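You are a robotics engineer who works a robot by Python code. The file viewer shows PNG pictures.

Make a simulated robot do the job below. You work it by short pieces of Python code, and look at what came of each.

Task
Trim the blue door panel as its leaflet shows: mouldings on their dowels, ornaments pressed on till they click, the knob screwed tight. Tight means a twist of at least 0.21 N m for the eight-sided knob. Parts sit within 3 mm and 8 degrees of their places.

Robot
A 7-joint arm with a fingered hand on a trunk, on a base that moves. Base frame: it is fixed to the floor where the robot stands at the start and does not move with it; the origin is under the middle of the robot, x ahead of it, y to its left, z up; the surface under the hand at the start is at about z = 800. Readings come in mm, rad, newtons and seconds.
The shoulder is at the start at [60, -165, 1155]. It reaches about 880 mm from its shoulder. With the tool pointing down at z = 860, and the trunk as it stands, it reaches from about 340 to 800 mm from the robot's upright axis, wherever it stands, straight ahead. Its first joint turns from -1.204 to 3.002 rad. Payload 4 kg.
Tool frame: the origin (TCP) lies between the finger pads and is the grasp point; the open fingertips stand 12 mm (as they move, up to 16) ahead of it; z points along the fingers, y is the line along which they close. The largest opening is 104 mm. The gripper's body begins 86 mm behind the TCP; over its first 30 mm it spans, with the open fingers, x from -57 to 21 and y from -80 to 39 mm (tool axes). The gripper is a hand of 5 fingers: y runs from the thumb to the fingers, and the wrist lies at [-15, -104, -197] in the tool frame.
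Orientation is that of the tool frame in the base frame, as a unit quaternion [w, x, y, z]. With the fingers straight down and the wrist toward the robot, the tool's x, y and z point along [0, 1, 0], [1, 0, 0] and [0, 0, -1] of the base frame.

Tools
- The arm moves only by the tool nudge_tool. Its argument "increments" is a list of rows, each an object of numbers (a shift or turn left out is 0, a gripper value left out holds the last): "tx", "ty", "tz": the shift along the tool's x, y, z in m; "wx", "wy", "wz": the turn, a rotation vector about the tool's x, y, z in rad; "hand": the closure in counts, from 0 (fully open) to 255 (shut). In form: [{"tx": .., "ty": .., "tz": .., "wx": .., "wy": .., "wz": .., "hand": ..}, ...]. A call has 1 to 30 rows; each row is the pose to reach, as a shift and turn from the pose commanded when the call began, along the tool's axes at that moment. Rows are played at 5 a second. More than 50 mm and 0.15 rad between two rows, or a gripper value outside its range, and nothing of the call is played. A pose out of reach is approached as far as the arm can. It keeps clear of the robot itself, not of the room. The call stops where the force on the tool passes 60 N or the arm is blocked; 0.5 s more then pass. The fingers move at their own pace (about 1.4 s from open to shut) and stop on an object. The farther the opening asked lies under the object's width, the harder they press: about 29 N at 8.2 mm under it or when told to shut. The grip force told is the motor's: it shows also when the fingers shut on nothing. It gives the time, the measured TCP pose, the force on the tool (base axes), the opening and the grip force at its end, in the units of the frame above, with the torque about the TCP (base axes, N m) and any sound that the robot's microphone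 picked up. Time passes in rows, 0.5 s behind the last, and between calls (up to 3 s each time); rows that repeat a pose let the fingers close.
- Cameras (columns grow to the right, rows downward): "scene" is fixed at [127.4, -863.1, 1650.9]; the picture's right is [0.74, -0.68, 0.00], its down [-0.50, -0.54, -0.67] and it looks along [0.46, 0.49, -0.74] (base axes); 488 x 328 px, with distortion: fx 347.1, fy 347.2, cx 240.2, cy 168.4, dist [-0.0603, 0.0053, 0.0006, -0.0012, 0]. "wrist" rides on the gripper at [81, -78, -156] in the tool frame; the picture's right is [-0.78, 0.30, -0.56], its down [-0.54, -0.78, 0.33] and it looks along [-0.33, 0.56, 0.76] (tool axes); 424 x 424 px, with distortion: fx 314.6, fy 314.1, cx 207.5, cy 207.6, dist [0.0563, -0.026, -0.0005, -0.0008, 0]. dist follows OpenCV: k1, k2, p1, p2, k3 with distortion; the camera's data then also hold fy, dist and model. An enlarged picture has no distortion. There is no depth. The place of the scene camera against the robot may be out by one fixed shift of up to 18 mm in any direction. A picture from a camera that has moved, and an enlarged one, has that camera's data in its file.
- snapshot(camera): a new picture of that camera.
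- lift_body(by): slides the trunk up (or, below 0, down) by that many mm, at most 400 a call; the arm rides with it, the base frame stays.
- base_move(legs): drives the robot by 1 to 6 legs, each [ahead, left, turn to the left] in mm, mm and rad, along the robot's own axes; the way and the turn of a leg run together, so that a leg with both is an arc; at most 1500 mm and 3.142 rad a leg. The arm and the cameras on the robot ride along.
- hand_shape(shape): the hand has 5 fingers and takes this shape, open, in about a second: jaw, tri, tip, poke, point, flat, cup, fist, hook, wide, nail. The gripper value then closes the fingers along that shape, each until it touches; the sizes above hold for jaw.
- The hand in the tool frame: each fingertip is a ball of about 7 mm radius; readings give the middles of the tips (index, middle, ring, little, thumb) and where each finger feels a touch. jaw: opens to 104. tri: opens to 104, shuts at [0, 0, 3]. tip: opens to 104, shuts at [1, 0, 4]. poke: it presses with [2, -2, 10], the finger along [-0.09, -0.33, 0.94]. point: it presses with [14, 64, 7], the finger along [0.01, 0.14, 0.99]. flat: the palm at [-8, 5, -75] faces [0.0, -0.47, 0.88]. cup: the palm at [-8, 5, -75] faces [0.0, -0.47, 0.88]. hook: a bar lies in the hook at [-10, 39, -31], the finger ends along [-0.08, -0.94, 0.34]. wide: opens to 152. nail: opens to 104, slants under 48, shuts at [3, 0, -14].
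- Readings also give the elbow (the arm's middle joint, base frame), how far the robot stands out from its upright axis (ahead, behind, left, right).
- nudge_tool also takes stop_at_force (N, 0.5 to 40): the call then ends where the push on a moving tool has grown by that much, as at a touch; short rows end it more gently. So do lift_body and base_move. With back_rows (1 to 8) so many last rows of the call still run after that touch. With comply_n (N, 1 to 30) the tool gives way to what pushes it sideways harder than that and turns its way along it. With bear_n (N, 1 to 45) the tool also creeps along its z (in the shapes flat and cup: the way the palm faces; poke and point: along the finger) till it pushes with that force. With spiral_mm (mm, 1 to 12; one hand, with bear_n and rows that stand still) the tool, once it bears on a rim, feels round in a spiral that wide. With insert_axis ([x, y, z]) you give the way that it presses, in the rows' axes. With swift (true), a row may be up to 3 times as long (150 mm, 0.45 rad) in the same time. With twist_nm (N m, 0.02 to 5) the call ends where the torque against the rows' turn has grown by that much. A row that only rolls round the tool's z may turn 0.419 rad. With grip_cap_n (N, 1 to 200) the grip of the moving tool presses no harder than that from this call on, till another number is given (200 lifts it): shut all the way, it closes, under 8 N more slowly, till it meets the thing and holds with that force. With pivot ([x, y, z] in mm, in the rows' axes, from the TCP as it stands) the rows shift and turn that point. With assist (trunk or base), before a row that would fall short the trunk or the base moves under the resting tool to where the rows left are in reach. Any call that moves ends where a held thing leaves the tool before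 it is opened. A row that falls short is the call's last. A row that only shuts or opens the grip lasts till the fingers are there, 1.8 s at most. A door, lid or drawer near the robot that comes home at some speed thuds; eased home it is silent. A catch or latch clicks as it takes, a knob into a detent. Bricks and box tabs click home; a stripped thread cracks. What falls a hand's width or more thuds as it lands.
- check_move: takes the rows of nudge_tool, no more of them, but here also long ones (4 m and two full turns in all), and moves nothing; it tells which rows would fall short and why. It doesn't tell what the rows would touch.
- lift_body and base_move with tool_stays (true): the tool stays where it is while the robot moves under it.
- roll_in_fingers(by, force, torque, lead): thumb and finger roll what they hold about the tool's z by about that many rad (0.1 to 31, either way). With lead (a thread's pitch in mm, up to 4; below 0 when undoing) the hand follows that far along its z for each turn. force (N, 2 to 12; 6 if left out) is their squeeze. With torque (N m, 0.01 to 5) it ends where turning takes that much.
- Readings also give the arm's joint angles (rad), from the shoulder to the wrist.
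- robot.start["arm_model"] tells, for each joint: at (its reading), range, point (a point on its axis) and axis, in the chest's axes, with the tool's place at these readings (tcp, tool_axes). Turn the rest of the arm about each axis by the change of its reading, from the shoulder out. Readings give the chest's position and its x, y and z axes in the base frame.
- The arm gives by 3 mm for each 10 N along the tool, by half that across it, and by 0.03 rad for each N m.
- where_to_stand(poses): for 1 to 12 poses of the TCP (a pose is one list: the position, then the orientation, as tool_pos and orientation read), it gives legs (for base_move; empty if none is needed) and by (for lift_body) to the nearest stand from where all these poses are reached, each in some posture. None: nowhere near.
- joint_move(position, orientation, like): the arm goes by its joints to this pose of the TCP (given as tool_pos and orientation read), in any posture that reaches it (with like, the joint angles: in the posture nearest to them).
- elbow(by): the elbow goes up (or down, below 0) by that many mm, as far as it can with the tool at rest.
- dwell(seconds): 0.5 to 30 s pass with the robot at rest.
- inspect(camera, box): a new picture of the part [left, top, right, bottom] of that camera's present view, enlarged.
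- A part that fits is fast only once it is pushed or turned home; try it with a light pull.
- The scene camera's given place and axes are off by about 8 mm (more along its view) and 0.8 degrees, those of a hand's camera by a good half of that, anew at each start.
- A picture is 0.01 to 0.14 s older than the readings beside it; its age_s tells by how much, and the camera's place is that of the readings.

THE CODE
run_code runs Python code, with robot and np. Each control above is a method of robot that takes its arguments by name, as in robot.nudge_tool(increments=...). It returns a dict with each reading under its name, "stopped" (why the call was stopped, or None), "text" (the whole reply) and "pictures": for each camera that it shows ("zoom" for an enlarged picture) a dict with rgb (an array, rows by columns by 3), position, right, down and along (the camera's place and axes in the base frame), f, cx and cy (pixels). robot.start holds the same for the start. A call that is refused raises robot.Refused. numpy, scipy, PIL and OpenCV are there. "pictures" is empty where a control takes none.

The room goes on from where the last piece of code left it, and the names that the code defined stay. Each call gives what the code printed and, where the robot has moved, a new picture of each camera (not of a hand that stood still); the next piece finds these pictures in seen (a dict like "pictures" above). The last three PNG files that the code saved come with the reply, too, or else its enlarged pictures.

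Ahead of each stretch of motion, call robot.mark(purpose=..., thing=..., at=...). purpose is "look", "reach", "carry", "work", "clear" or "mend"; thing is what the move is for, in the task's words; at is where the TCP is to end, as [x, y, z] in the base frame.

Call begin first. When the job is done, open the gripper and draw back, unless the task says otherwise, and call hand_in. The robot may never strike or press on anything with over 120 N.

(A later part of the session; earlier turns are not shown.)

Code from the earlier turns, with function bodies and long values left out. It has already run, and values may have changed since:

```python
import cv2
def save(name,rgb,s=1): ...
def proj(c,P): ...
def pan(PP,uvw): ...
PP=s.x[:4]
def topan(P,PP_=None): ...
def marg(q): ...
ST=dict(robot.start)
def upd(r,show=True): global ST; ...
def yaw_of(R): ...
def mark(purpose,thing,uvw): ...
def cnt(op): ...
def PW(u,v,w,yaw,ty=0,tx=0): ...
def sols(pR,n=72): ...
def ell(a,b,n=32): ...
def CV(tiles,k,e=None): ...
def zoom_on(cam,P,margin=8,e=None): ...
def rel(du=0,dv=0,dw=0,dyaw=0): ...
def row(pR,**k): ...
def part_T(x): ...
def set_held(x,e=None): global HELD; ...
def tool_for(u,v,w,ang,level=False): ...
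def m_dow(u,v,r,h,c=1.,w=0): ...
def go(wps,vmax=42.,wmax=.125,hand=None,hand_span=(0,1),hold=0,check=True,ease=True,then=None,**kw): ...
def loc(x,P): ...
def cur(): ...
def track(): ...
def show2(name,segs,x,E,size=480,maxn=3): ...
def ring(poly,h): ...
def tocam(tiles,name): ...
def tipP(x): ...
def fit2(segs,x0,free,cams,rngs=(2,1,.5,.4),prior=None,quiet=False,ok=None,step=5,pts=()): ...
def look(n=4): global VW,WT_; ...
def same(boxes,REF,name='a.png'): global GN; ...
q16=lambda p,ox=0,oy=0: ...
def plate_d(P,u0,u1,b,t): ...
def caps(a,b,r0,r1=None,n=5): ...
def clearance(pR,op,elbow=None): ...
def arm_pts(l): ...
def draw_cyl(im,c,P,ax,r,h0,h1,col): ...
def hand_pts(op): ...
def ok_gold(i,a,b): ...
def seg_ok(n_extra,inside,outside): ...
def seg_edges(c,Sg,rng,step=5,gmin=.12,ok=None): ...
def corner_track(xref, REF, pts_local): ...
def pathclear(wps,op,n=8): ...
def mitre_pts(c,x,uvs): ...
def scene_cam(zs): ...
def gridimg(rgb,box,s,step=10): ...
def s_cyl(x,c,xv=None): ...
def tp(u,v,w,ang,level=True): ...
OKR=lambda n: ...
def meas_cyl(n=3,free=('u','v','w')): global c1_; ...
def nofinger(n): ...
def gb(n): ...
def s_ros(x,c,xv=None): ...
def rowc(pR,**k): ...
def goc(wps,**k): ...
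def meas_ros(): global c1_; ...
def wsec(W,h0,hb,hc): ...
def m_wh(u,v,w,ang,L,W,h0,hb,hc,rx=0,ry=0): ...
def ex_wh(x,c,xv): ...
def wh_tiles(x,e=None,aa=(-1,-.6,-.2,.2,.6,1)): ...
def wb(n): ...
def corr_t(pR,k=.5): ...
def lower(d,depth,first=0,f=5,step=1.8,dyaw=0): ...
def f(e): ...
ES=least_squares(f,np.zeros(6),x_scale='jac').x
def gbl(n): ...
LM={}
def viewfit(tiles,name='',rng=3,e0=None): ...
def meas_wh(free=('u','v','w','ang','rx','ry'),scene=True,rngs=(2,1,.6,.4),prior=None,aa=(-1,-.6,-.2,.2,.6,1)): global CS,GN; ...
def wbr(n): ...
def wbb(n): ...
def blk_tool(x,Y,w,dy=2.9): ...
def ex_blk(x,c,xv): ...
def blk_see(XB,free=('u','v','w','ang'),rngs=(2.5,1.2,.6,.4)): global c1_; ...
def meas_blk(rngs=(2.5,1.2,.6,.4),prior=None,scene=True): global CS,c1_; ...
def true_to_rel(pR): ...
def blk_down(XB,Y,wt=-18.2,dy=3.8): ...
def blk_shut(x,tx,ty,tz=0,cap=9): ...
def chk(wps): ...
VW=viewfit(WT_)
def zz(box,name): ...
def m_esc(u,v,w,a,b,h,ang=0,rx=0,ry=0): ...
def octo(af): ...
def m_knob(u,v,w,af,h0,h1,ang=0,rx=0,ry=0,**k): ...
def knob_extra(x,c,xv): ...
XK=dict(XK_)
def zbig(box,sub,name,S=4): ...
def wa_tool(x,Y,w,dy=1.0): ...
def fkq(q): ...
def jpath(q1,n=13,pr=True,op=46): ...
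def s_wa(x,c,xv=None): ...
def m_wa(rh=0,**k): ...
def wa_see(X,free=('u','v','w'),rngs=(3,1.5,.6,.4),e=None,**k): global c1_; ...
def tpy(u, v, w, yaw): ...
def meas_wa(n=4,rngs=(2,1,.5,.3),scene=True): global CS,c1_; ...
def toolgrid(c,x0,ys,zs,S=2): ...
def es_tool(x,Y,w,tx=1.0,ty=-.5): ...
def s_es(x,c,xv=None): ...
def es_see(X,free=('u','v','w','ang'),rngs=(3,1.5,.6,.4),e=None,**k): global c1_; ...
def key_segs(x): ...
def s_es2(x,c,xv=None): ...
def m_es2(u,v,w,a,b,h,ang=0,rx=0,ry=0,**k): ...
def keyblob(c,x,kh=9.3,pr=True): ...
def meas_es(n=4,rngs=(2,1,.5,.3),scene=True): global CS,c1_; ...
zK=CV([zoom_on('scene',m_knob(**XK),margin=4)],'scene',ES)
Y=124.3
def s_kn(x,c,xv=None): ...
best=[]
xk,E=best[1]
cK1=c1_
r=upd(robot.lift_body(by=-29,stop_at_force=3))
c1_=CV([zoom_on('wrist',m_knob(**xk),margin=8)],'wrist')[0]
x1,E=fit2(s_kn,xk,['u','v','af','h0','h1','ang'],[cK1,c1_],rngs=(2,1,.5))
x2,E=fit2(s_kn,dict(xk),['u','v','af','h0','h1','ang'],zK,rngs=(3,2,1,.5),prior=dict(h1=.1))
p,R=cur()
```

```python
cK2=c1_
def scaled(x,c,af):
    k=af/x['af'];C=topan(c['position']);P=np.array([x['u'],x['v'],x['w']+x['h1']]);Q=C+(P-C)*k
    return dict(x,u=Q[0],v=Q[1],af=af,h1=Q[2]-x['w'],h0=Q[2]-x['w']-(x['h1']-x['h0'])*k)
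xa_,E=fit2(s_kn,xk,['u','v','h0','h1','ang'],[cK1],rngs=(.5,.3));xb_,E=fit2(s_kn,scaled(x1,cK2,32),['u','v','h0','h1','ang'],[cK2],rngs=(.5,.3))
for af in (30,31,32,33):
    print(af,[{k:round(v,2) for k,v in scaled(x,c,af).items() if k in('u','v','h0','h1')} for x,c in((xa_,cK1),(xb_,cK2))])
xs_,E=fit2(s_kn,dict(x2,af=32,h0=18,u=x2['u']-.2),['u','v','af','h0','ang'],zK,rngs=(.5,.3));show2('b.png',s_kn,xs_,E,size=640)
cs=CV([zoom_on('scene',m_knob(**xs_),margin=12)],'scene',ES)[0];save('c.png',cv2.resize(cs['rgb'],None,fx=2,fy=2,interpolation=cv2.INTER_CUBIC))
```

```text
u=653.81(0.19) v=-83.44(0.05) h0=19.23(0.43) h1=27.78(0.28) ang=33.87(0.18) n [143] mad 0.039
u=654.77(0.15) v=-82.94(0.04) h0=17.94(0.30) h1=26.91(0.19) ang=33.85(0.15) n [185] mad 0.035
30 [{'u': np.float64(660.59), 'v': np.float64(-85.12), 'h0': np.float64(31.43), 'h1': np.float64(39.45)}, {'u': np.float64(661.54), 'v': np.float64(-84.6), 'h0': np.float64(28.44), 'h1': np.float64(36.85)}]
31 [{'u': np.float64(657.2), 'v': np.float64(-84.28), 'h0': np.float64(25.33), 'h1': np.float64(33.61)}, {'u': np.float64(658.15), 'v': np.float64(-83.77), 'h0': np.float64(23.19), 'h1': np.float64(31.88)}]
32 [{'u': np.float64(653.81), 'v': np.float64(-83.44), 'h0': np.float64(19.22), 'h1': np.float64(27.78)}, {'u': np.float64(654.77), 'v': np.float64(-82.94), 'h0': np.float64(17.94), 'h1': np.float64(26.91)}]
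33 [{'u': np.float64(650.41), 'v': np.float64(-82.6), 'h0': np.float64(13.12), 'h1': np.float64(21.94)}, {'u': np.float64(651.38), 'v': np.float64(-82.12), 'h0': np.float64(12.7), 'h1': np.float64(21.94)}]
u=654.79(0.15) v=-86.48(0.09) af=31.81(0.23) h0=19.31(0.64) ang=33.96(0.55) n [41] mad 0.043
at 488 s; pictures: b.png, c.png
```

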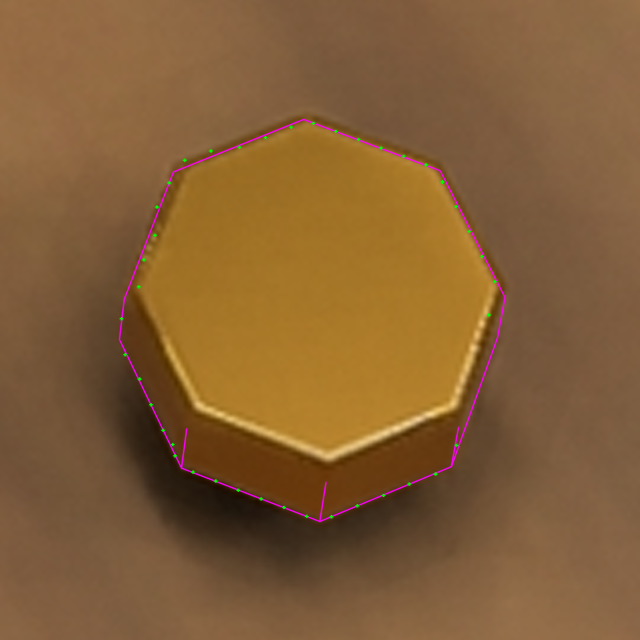

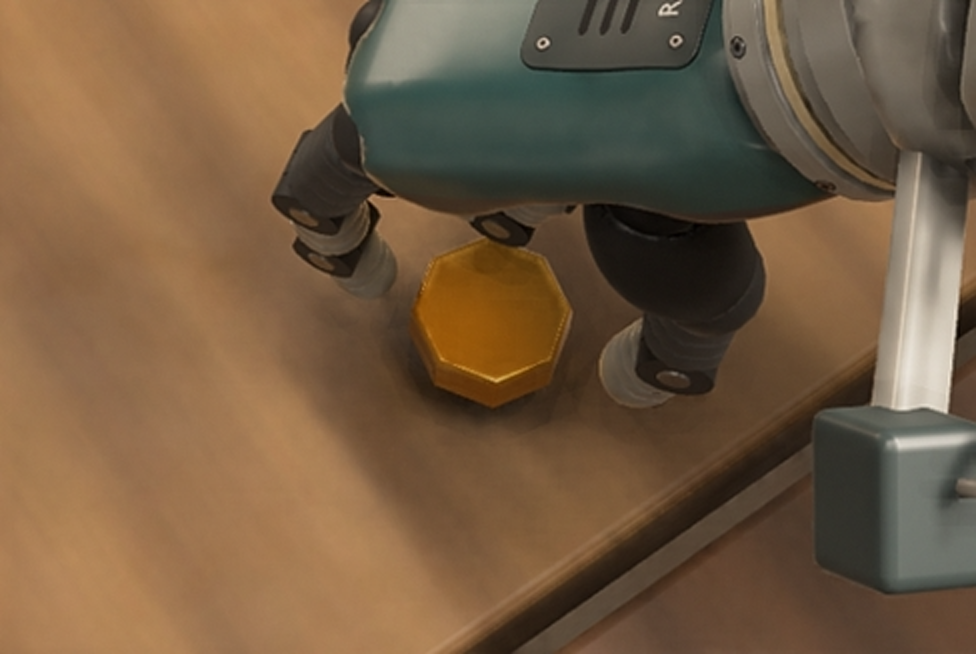

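```python
XK=dict(xb_);p,R=cur();print('in tool',(R.T@(pan(PP,[XK['u'],XK['v'],XK['w']])-p)).round(2))
im=cv2.resize(cs['rgb'],None,fx=3,fy=3,interpolation=cv2.INTER_CUBIC);im=np.clip(im*1.5,0,255).astype(np.uint8)
for A,B in s_kn(XK,cs):
    a,b=proj(cs,A)*3+1,proj(cs,B)*3+1;cv2.line(im,tuple(map(int,a)),tuple(map(int,b)),(255,0,255),1,cv2.LINE_AA)
for t,r_ in (([0,30.2,4.2],7),([.5,-30.7,3.3],8)):
    P=p+R@np.array(t);q=proj(cs,P)*3+1;rr=r_*cs['f']*3/((P-cs['position'])@cs['along']);cv2.circle(im,tuple(map(int,q)),int(rr),(0,255,0),1,cv2.LINE_AA)
save('a.png',im[250:700,380:1150])
for d in (dict(ty=.002,tx=-.0005,tz=.0042),dict(ty=.002,tx=-.0005),dict(tz=.0042)): print(robot.check_move(increments=[d])['text'].split('\n')[0])
```

```text
in tool [-0.33  1.89 30.71]
every row is in reach
every row is in reach
every row is in reach
at 488 s; pictures: scene, wrist, a.png
```

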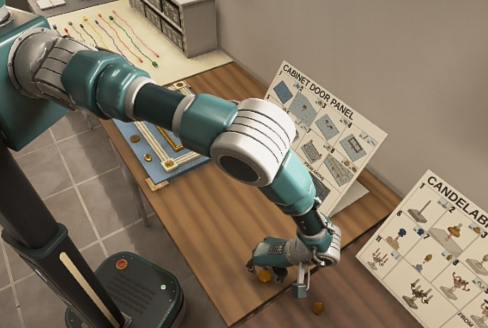

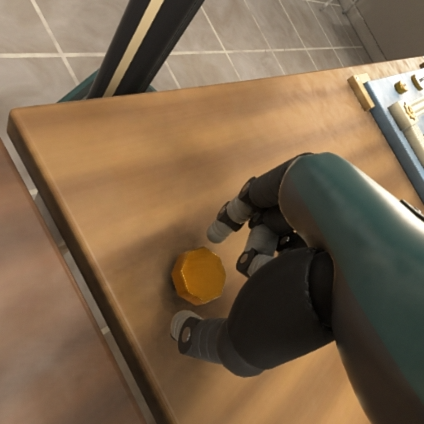

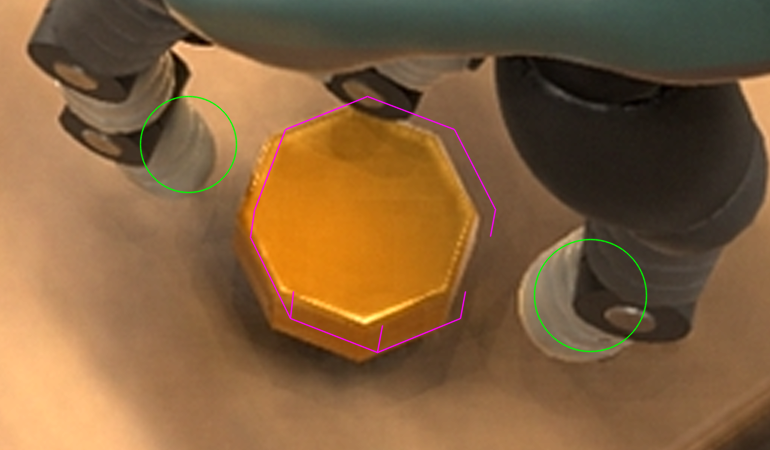

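```python
def kn_see(X,free=('u','v','w','ang'),rngs=(2,1,.5,.3),e=None,**k):
    global c1_
    c1_=CV([zoom_on('wrist',m_knob(**X),margin=10,e=e)],'wrist',e)[0]
    x,E=fit2(s_kn,X,list(free),[c1_],rngs=rngs,**k);show2('a.png',s_kn,x,E,size=640)
    p,R=cur();print('head mid in tool',(R.T@(loc(x,np.array([[0,0,23.]]))[0]-p)).round(2),'rel ang %.2f'%((x['ang']-yaw_of(R)+22.5)%45-22.5),ST['fingertips']);return x
XK=dict(XK,h0=18.,h1=27.)
d=dict(tx=-.0004,ty=.002,tz=.0042,wz=.008)
r=upd(robot.nudge_tool(increments=[{k:v*.6 for k,v in d.items()},d,d,d]));print(r['joint angles'])
xk=kn_see(XK)
```

```text
t=489.5 pan [652.58 -83.68   7.82] yaw 123.86 tilt [0.19 0.1 ] F [-0.4, 0.0, -0.2] T [0.0, -0.01, 0.01] w 46.0 g 0.2 stop: None
   > mean force: [-0.12, -0.05, -0.29]
   > joints allow a turn about the tool's z of: [0.0, -0.524]
[0.471, 1.607, -1.803, 1.232, 2.852, -1.054, -2.922]
u=652.73(0.10) v=-82.99(0.03) w=-18.31(0.16) ang=33.97(0.20) n [175] mad 0.042
head mid in tool [-0.5  -0.52  3.13] rel ang 0.10 [[-0.6, 30.2, 4.2], [-9.3, -4.2, -47.0], [-24.7, -7.0, -55.2], [-35.6, -7.2, -61.9], [1.1, -30.7, 3.3]]
at 489 s; pictures: scene, wrist, a.png
```

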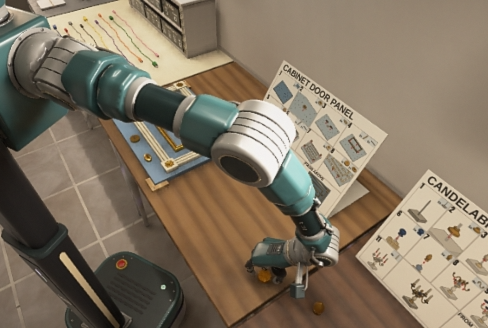

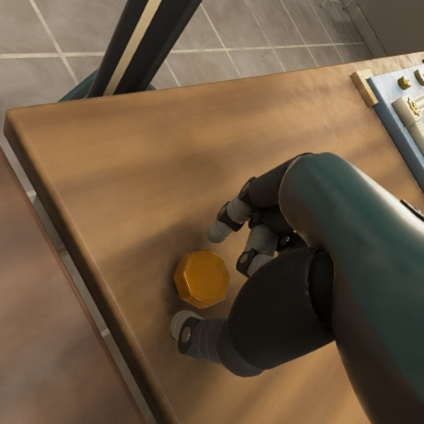

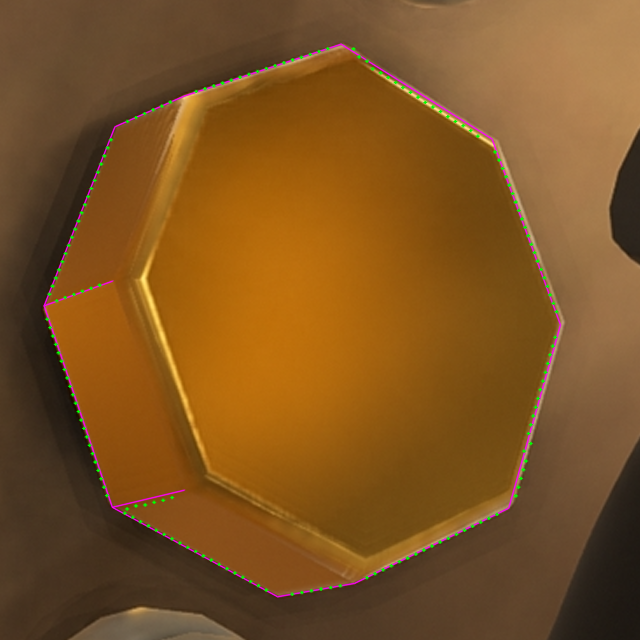

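```python
r=upd(robot.nudge_tool(increments=[dict(hand=cnt(24)),dict(hand=cnt(24))],grip_cap_n=12))
xk=kn_see(xk,free=('u','v','w','ang','rx','ry'),prior=dict(rx=2,ry=2)) if 'rx' in xk else kn_see(dict(xk,rx=0,ry=0),free=('u','v','w','ang','rx','ry'),prior=dict(rx=2,ry=2))
set_held(xk)
```

```text
t=491.2 pan [652.76 -83.9    7.68] yaw 123.87 tilt [0.21 0.08] F [-0.8, 0.5, 0.5] T [-0.01, 0.0, -0.05] w 29.0 g 12.0 stop: None
   > mean force: [-0.09, 0.07, 0.18]
   > touch: [[0.1, 15.7, 3.4], -, -, -, [-0.2, -17.1, 2.7]]
   > joints allow a turn about the tool's z of: [0.0, -0.524]
u=652.51(0.29) v=-81.50(0.22) w=-18.56(0.25) ang=32.33(0.29) rx=2.03(0.47) ry=-0.83(0.41) n [156] mad 0.039
head mid in tool [-1.34 -0.78  3.26] rel ang -1.54 [[-0.3, 20.4, 3.0], [-8.6, -4.0, -55.1], [-25.2, -7.0, -61.1], [-35.6, -7.2, -68.4], [-0.3, -21.9, 3.1]]
in hand [-2.23 -1.17 26.24] [ 2.24 -0.91 88.45]
at 491 s; pictures: scene, wrist, a.png
```

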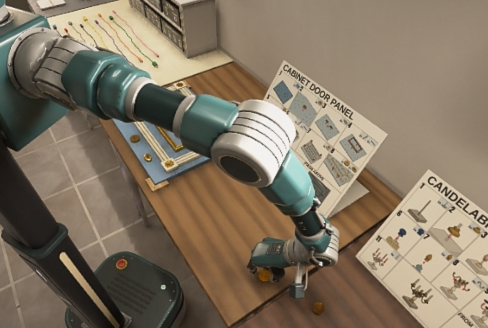

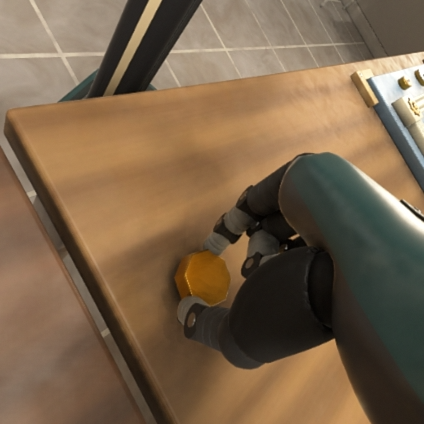

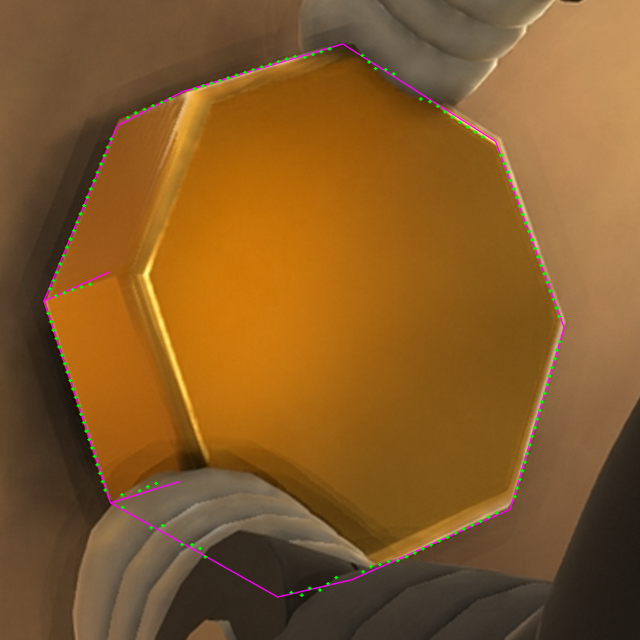

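```python
set_held(dict(xk,rx=0,ry=0,u=652.6,v=-82.6,ang=33.))
for Yp in (180,200,215):
    W_=[rel(0,0,12),PW(600,-90,42,130),PW(330,-120,75,(124+Yp)/2+5),PW(50,-156,68,Yp-3),PW(0,-158.4,56,Yp)]
    go(W_,check='only');chk(W_+[PW(0,-158.4,40,Yp)]+[PW(0,-158.4,38,y) for y in (160,135,110,90,70,45,20)])
```

```text
in hand [-1.26 -0.63 26.24] [ 0.21 -0.08 89.13]
18 every row is in reach
every row is in reach
18 every row is in reach
every row is in reach
18 every row is in reach
every row is in reach
at 491 s; pictures: scene, wrist
```

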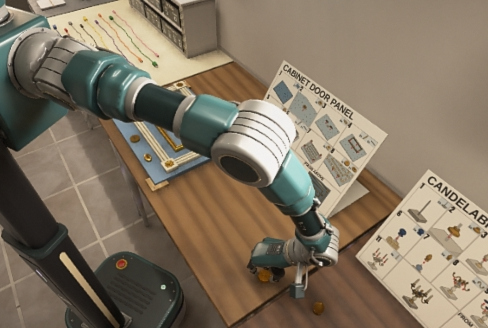

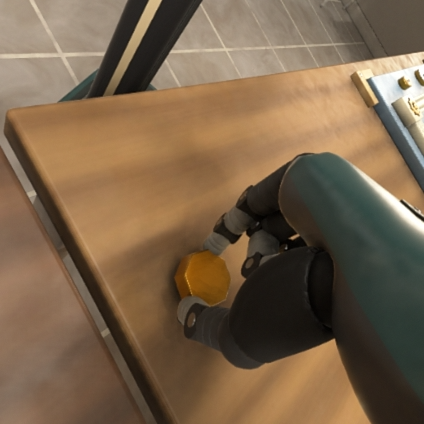

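```python
Yp=190
T_=tool_for(0.1,-158.4,30,33+Yp-123.87,True);print(topan(T_[0]),yaw_of(T_[1]))
W_=[rel(0,0,12),PW(600,-90,42,130),PW(330,-120,75,162),PW(50,-156,70,Yp-3),T_]
mark('carry','eight-sided knob',[0,-158.4,42])
r=go(W_,vmax=32,wmax=.11,hold=2);print(r['joint angles'],topan(np.array(r['elbow'])).round())
xh=look(4)
xk=kn_see(xh,free=('u','v','w','ang','rx','ry'),e=VW['e'],prior=dict(rx=2,ry=2,w=1));track()
cs=CV([zoom_on('scene',np.vstack([m_knob(**xk),m_dow(0,-158.4,10,8)]),margin=6)],'scene',ES)[0];save('b.png',cv2.resize(cs['rgb'],None,fx=2.5,fy=2.5,interpolation=cv2.INTER_CUBIC))
```

```text
[   1.454 -158.796   56.241] -170.00123160662363
t=497.1 pan [   0.34 -157.79   56.22] yaw -170.10 tilt [-0.09  0.24] F [-0.4, 0.2, -0.9] T [-0.02, 0.0, 0.04] w 28.7 g 12.1 stop: None
   > mean force: [0.0, -0.09, -0.81]
   > touch: [[-0.3, 15.0, 2.8], -, -, -, [0.4, -16.7, 3.2]]
   > joints allow a turn about the tool's z of: [3.84, -1.92]
[0.906, 0.295, -1.419, 1.501, 1.592, -1.522, -1.67] [286. -40. 298.]
view: lines 0 mad 0.000 dowels 0 mad 0.000 marks ['key', 'wn'] mad 0.264 e [ 0.2 -0.1  0.4  0.5 -0.1 -2. ] sd tcp [0.22 0.25 0.67]
{'u': -1.29, 'v': -158.0, 'w': 29.87, 'ang': 99.14, 'rx': 0.35, 'ry': 0.15}
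u=-2.29(0.36) v=-159.94(0.31) w=27.91(0.33) ang=99.11(0.35) rx=1.29(0.65) ry=2.52(0.43) n [121] mad 0.049
head mid in tool [-2.42  0.64  5.35] rel ang -0.79 [[-0.3, 20.4, 3.0], [-8.4, -3.0, -59.2], [-24.9, -5.7, -64.2], [-37.3, -5.8, -71.1], [-0.3, -21.9, 3.1]]
true-cmd [-1.68  0.51  0.09] [-4.4  2.4  0.1]
at 497 s; pictures: scene, wrist, a.png, b.png
```

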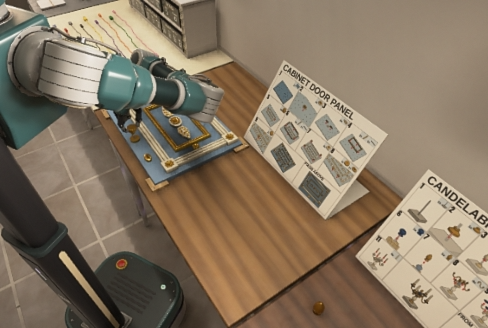

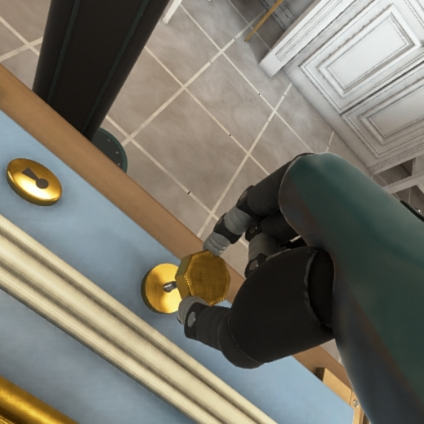

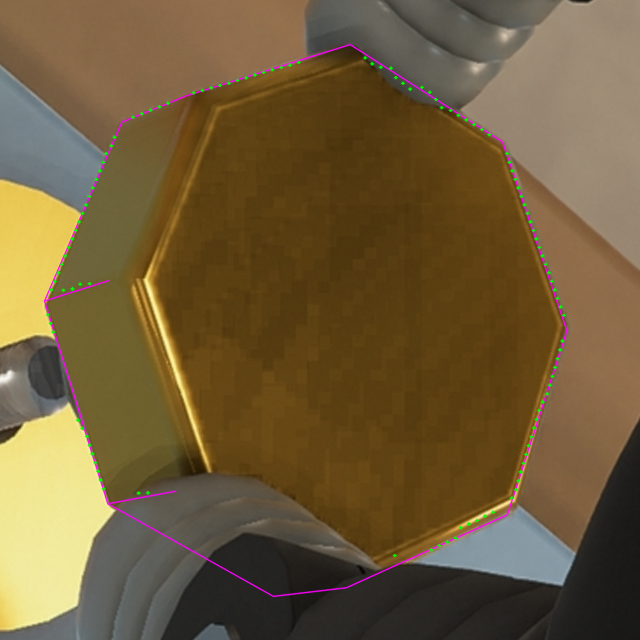

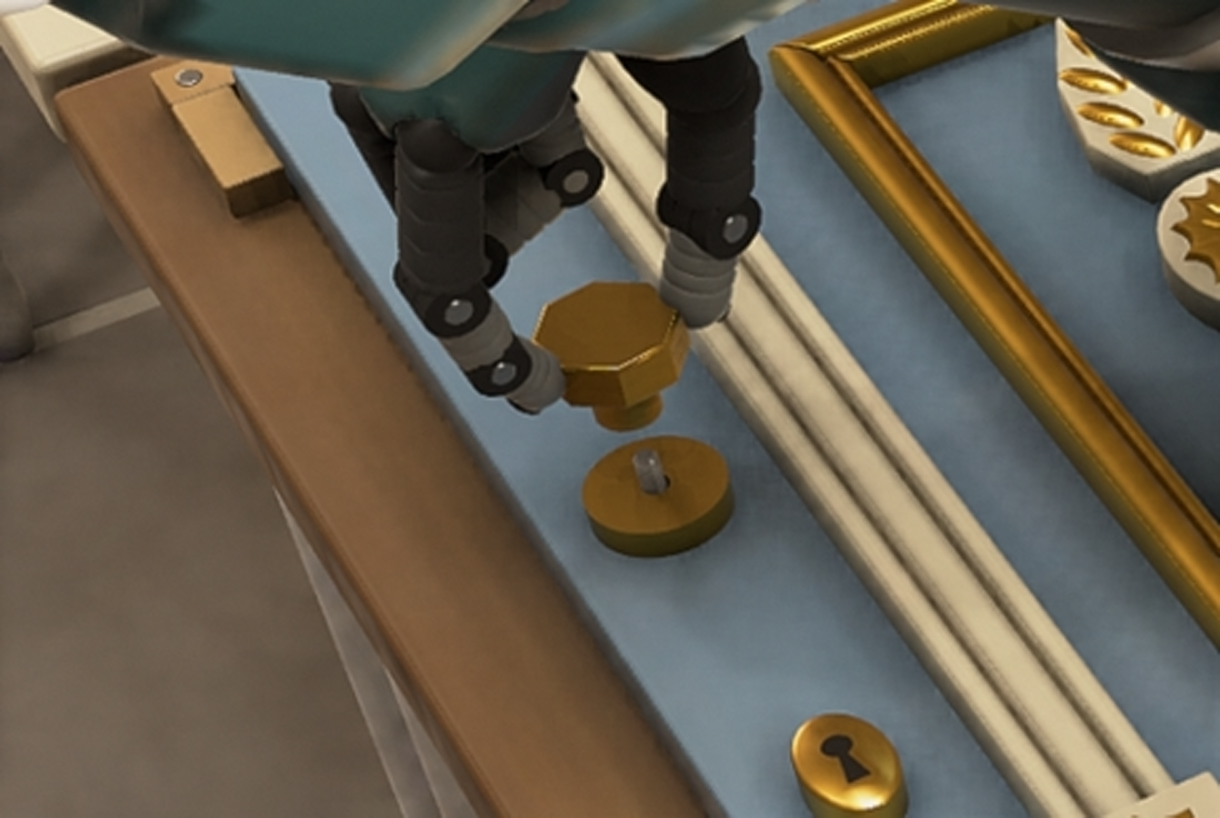

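```python
def s_stem(x,c,xv):
    p,R=part_T(xv);o=R.T@(c['position']-p);a0=np.arctan2(o[1],o[0]);da=np.arccos(x['rs']/np.hypot(o[0],o[1]));r=x['rs']
    tt=a0+np.linspace(-da,da,9);B=np.c_[r*np.cos(tt),r*np.sin(tt),0*tt+x['hs']];Q=np.vstack([B[:1]+[0,0,5],B,B[-1:]+[0,0,5]])
    return loc(x,np.stack([Q[:-1],Q[1:]],1))
def s_kn2(x,c,xv=None):
    xv=x if xv is None else xv
    S=s_kn(x,c,xv)
    return np.concatenate([S,s_stem(x,c,xv)]) if c['f']*0+np.linalg.norm(c['position']-part_T(xv)[0])>600 else S
XW0=dict(u=0.1,v=-158.4,w=0.,ang=0,r=17.,h=8.,rh=3.6,rx=0,ry=0)
cw=CV([zoom_on('wrist',np.vstack([m_knob(**xk),m_wa(**XW0)]),margin=5,e=VW['e'])],'wrist',VW['e'])[0]
a1,E=fit2(s_wa,XW0,['u','v'],[cw],rngs=(1.5,.8,.4));a2,E2=fit2(s_wa,XW0,['u','v'],[cs],rngs=(1.5,.8,.5))
a3,E3=fit2(s_wa,XW0,['u','v','w'],[cw,cs],rngs=(1.5,.8,.5));show2('a.png',s_wa,a3,E3,size=640,maxn=2)
x0=dict(xk,rs=7.5,hs=0.)
x3,E=fit2(s_kn2,x0,['u','v','w','ang','rx','ry','rs','hs'],[cw,cs],rngs=(3,2,1,.5),prior=dict(rx=3,ry=3));show2('b.png',s_kn2,x3,E,size=640,maxn=2)
```

```text
u=-0.04(0.02) v=-158.31(0.02) n [109] mad 0.027
u=0.40(0.04) v=-158.11(0.04) n [62] mad 0.036
u=-0.06(0.03) v=-158.35(0.03) w=-0.20(0.05) n [109, 62] mad 0.053
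u=-1.88(0.16) v=-158.98(0.09) w=28.57(0.09) ang=99.44(0.20) rx=0.68(0.33) ry=1.17(0.29) rs=7.75(0.10) hs=1.88(0.16) n [95, 46] mad 0.077
at 497 s; pictures: a.png, b.png
```

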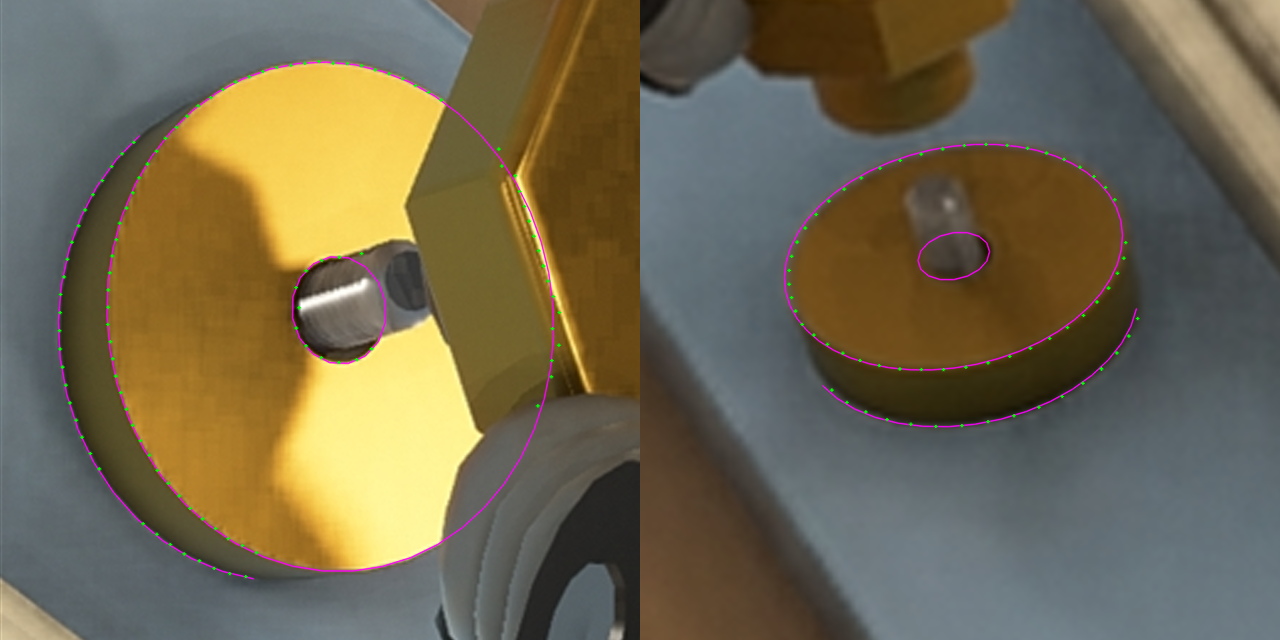

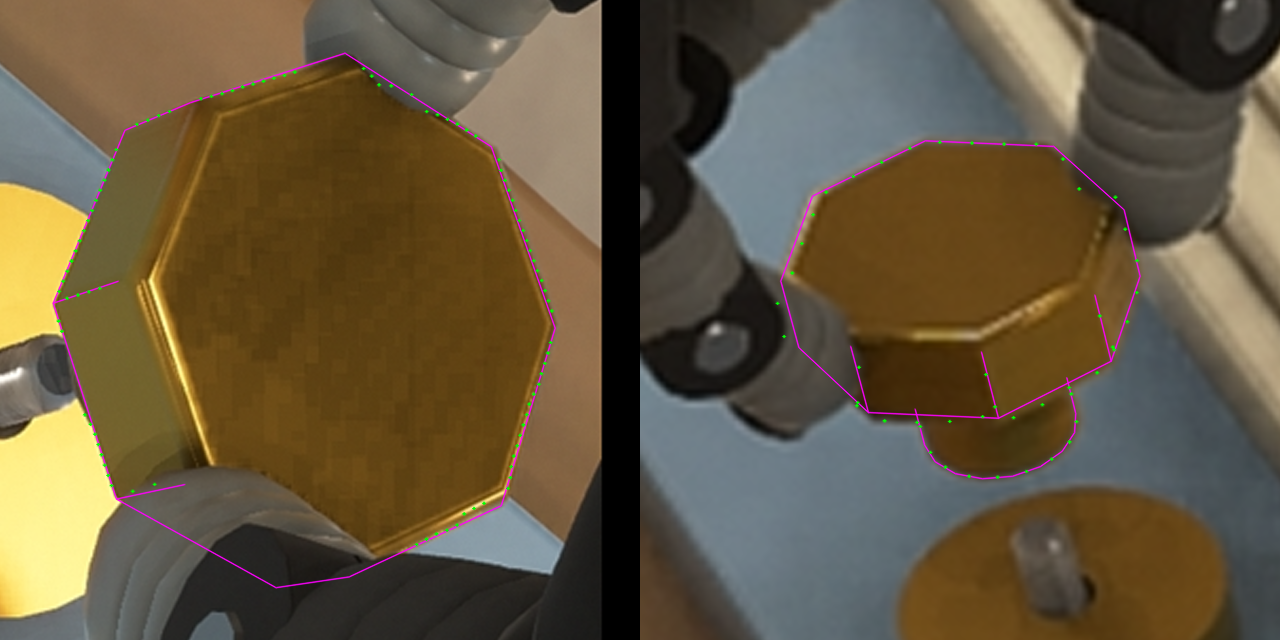

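```python
x4,E=fit2(s_kn2,x3,['u','v','w','ang','rx','ry','rs','hs','af','h0'],[cw,cs],rngs=(.8,.5,.4),prior=dict(rx=3,ry=3));show2('b.png',s_kn2,x4,E,size=640,maxn=2)
print('stem foot',topan(loc(x4,np.array([[0,0,x4['hs']]]))[0]).round(2),'head',topan(loc(x4,np.array([[0,0,22.5]]))[0]).round(2))
x5,E=fit2(s_kn2,dict(x4,rx=0,ry=0),['u','v','w','ang','rs','hs','af','h0'],[cw,cs],rngs=(.8,.5,.4))
def s_stud(x,c,xv=None):
    xv=x if xv is None else xv
    p,R=part_T(xv);o=R.T@(c['position']-p);a0=np.arctan2(o[1],o[0]);S=[]
    for s in(-1,1):
        a=a0+s*np.pi/2;q=[x['r']*np.cos(a),x['r']*np.sin(a)];S.append([[*q,10],[*q,x['h']-1.5]])
    return loc(x,np.concatenate([np.array(S),ring(ell(x['rt'],x['rt'],12),x['h'])]))
cst=CV([zoom_on('wrist',m_dow(0,-158.4,3,18.7),margin=5,e=VW['e'])],'wrist',VW['e'])[0]
im=cv2.resize(cst['rgb'],None,fx=2,fy=2,interpolation=cv2.INTER_CUBIC)
for h,r_ in ((8,3),(17.7,3),(18.7,2)):
    for q in proj(cst,pan(PP,np.c_[ell(r_,r_)+[0.1,-158.4],np.full(32,h)])): cv2.circle(im,(int(q[0]*2+.5),int(q[1]*2+.5)),1,(255,0,255),-1)
save('a.png',im)
```

```text
u=-1.79(0.20) v=-158.90(0.08) w=29.09(0.14) ang=99.48(0.21) rx=0.60(0.51) ry=0.56(0.27) rs=7.75(0.09) hs=1.44(0.18) af=31.24(0.12) h0=16.56(0.21) n [96, 46] mad 0.069
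stem foot [  -1.77 -158.89   30.53] head [  -1.59 -158.65   51.59]
u=-1.54(0.04) v=-158.83(0.04) w=29.32(0.10) ang=99.88(0.21) rs=7.76(0.10) hs=1.36(0.17) af=30.97(0.08) h0=16.08(0.15) n [104, 48] mad 0.063
at 497 s; pictures: b.png, a.png
```

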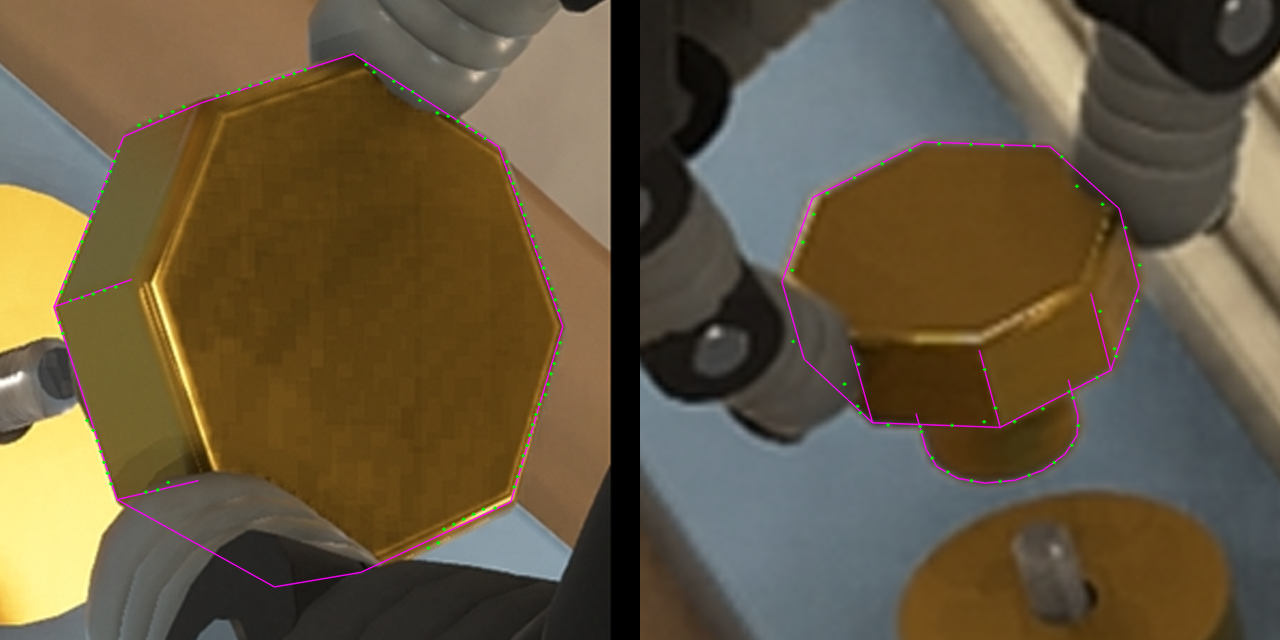

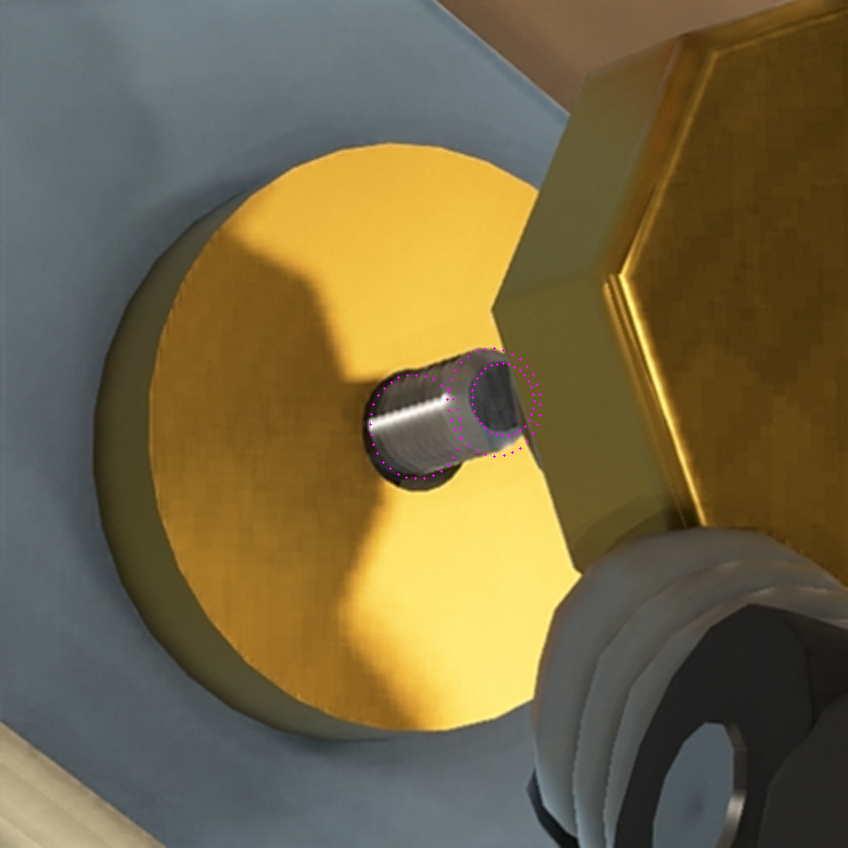

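```python
f_=topan(loc(x4,np.array([[0,0,x4['hs']]]))[0]);KN=dict(x4,u=f_[0],v=f_[1],w=f_[2],h0=x4['h0']-x4['hs'],h1=x4['h1']-x4['hs'],hs=0.)
set_held(KN,VW['e'])
LM['wash']=(s_wa,dict(XW0,u=-.03,v=-158.3),None)
def meas_kn(rngs=(2,1,.5,.4),x0=None,free=('u','v','w','ang','rx','ry')):
    global cw,cs
    xh=look(4)
    if x0 is not None: xh=x0
    cw=CV([zoom_on('wrist',np.vstack([m_knob(**xh),m_wa(**XW0)]),margin=5,e=VW['e'])],'wrist',VW['e'])[0]
    cs=CV([zoom_on('scene',np.vstack([m_knob(**xh),m_wa(**XW0)]),margin=6)],'scene',ES)[0]
    x,E=fit2(s_kn2,xh,list(free),[cw,cs],rngs=rngs,prior=dict(rx=2,ry=2,w=2));show2('a.png',s_kn2,x,E,size=640,maxn=2);track();return x
r=upd(robot.nudge_tool(increments=[row(rel(1.4,.5,d)) for d in (-3,-6.5,-9,-9,-9)],stop_at_force=1.5))
xk=meas_kn()
```

```text
in hand [-1.9   0.16 25.58] [ 0.46  0.33 89.48]
t=498.6 pan [   3.54 -156.53   47.12] yaw -170.13 tilt [-0.16  0.17] F [-0.2, 0.4, -2.0] T [-0.03, -0.01, -0.03] w 28.6 g 11.8 stop: None
   > mean force: [0.04, 0.04, -0.76]
   > touch: [[0.6, 15.9, 3.3], -, -, -, [-0.5, -16.1, 3.1]]
   > joints allow a turn about the tool's z of: [3.84, -1.92]
view: lines 0 mad 0.000 dowels 0 mad 0.000 marks ['key', 'wash', 'wn'] mad 0.142 e [ 0.9  0.2  1.5  0.3  1.  -2.6] sd tcp [0.14 0.17 0.37]
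{'u': 0.32, 'v': -158.39, 'w': 21.01, 'ang': 99.45, 'rx': 0.74, 'ry': 0.49}
u=0.01(0.14) v=-158.79(0.11) w=20.55(0.08) ang=101.81(0.23) rx=2.06(0.31) ry=-0.69(0.30) n [119, 46] mad 0.071
true-cmd [-0.37  0.28 -0.27] [-3.7  5.  -0.3]
at 499 s; pictures: scene, wrist, a.png
```

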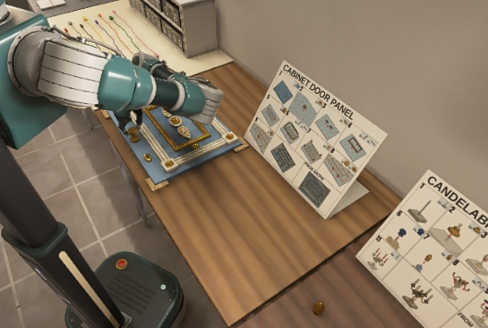

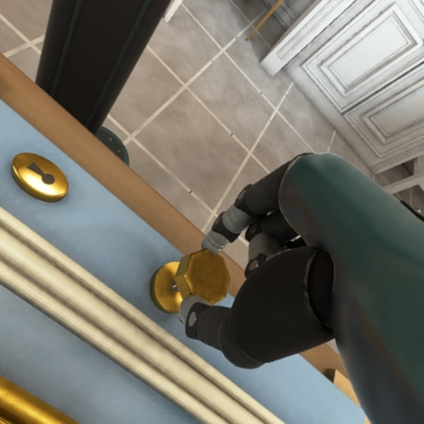

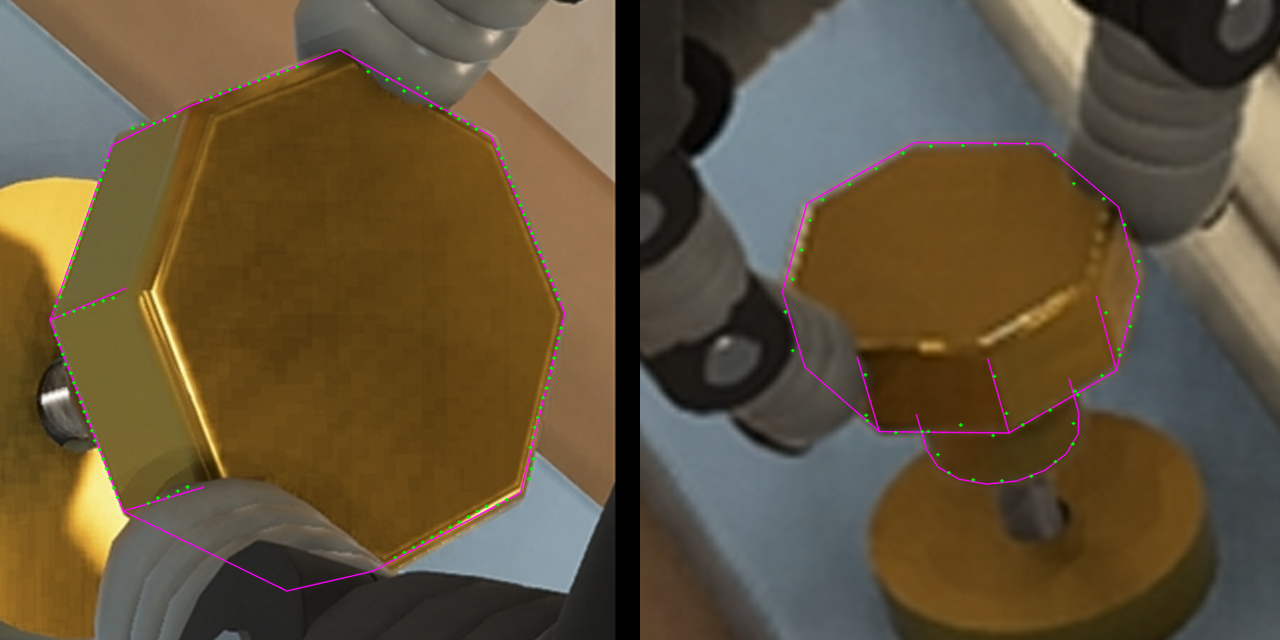

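```python
r=upd(robot.nudge_tool(increments=[row(rel(0,.1,-1.3*k)) for k in range(1,11)],stop_at_force=2.5))
xk=meas_kn()
```

```text
t=501.0 pan [   3.12 -156.63   37.7 ] yaw -169.98 tilt [-0.14  0.17] F [-2.0, -1.2, -0.2] T [-0.01, 0.03, 0.02] w 28.6 g 12.2 stop: stopped in row 9: the force on the tool changed by as much as was asked; the commanded pose now lies on the row's line, as far along as the tool got
   > touch: [[1.1, 15.9, 4.2], -, -, -, [0.9, -15.7, 3.2]]
   > joints allow a turn about the tool's z of: [3.665, -1.92]
   > stopped in row 9: the force on the tool changed by as much as was asked; the commanded pose now lies on the row's line, as far along as the tool got
view: lines 0 mad 0.000 dowels 0 mad 0.000 marks ['key', 'wash', 'wn'] mad 0.171 e [ 1.4  0.5  1.  -0.6  1.7 -1.1] sd tcp [0.13 0.16 0.34]
{'u': -0.71, 'v': -158.15, 'w': 12.17, 'ang': 99.5, 'rx': 0.72, 'ry': 0.51}
u=-0.48(0.13) v=-158.77(0.09) w=11.86(0.07) ang=99.74(0.25) rx=3.03(0.30) ry=-0.11(0.26) n [125, 45] mad 0.060
true-cmd [-1.5   0.35 -1.24] [-3.8  4.   0.4]
at 501 s; pictures: scene, wrist, a.png
```

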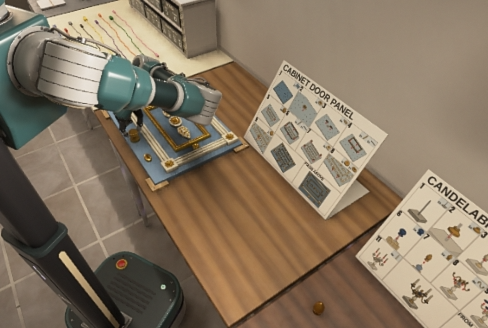

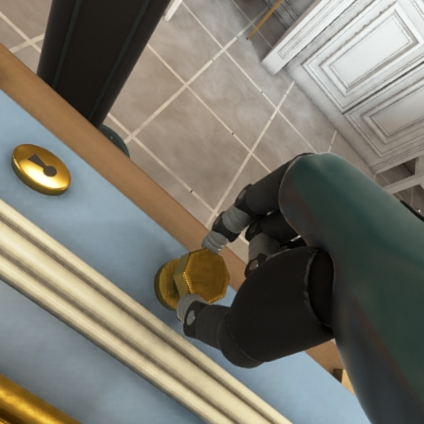

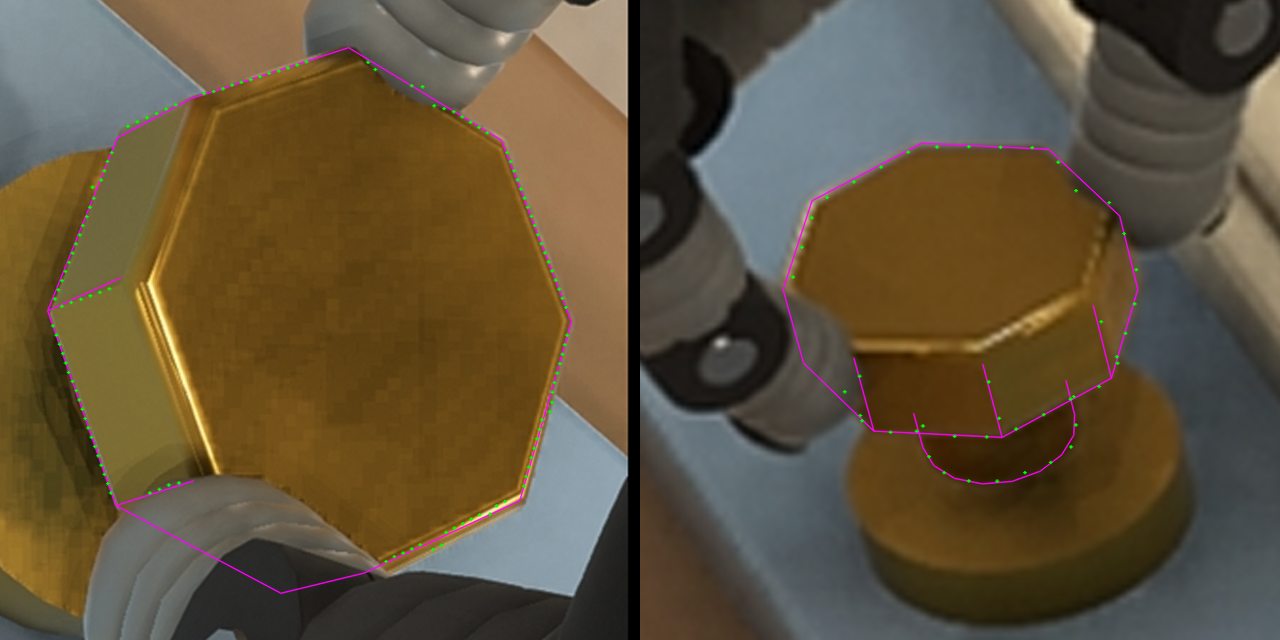

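```python
mark('work','eight-sided knob: screw on',[3,-156.6,34])
r=upd(robot.nudge_tool(increments=[dict(row(rel(.3,-.3,0)))]*5,bear_n=3))
xk=meas_kn()
```

```text
t=502.1 pan [   3.05 -156.55   37.34] yaw -169.99 tilt [-0.16  0.18] F [-1.9, -1.4, 2.0] T [0.01, 0.03, 0.02] w 28.7 g 12.5 stop: None
   > mean force: [-1.68, -0.67, 2.45]
   > touch: [[1.0, 15.7, 4.5], -, -, -, [0.4, -15.9, 3.1]]
   > joints allow a turn about the tool's z of: [3.665, -1.92]
view: lines 0 mad 0.000 dowels 0 mad 0.000 marks ['key', 'wash', 'wn'] mad 0.164 e [ 1.4  0.5  1.1 -0.6  1.6 -1. ] sd tcp [0.13 0.16 0.35]
{'u': -0.76, 'v': -158.11, 'w': 11.73, 'ang': 99.49, 'rx': 0.73, 'ry': 0.52}
u=-0.41(0.12) v=-158.76(0.08) w=11.81(0.07) ang=99.81(0.23) rx=2.88(0.29) ry=-0.14(0.24) n [124, 47] mad 0.060
true-cmd [-1.21  0.84  0.32] [-4.   4.1  0.1]
at 502 s; pictures: scene, wrist, a.png
```

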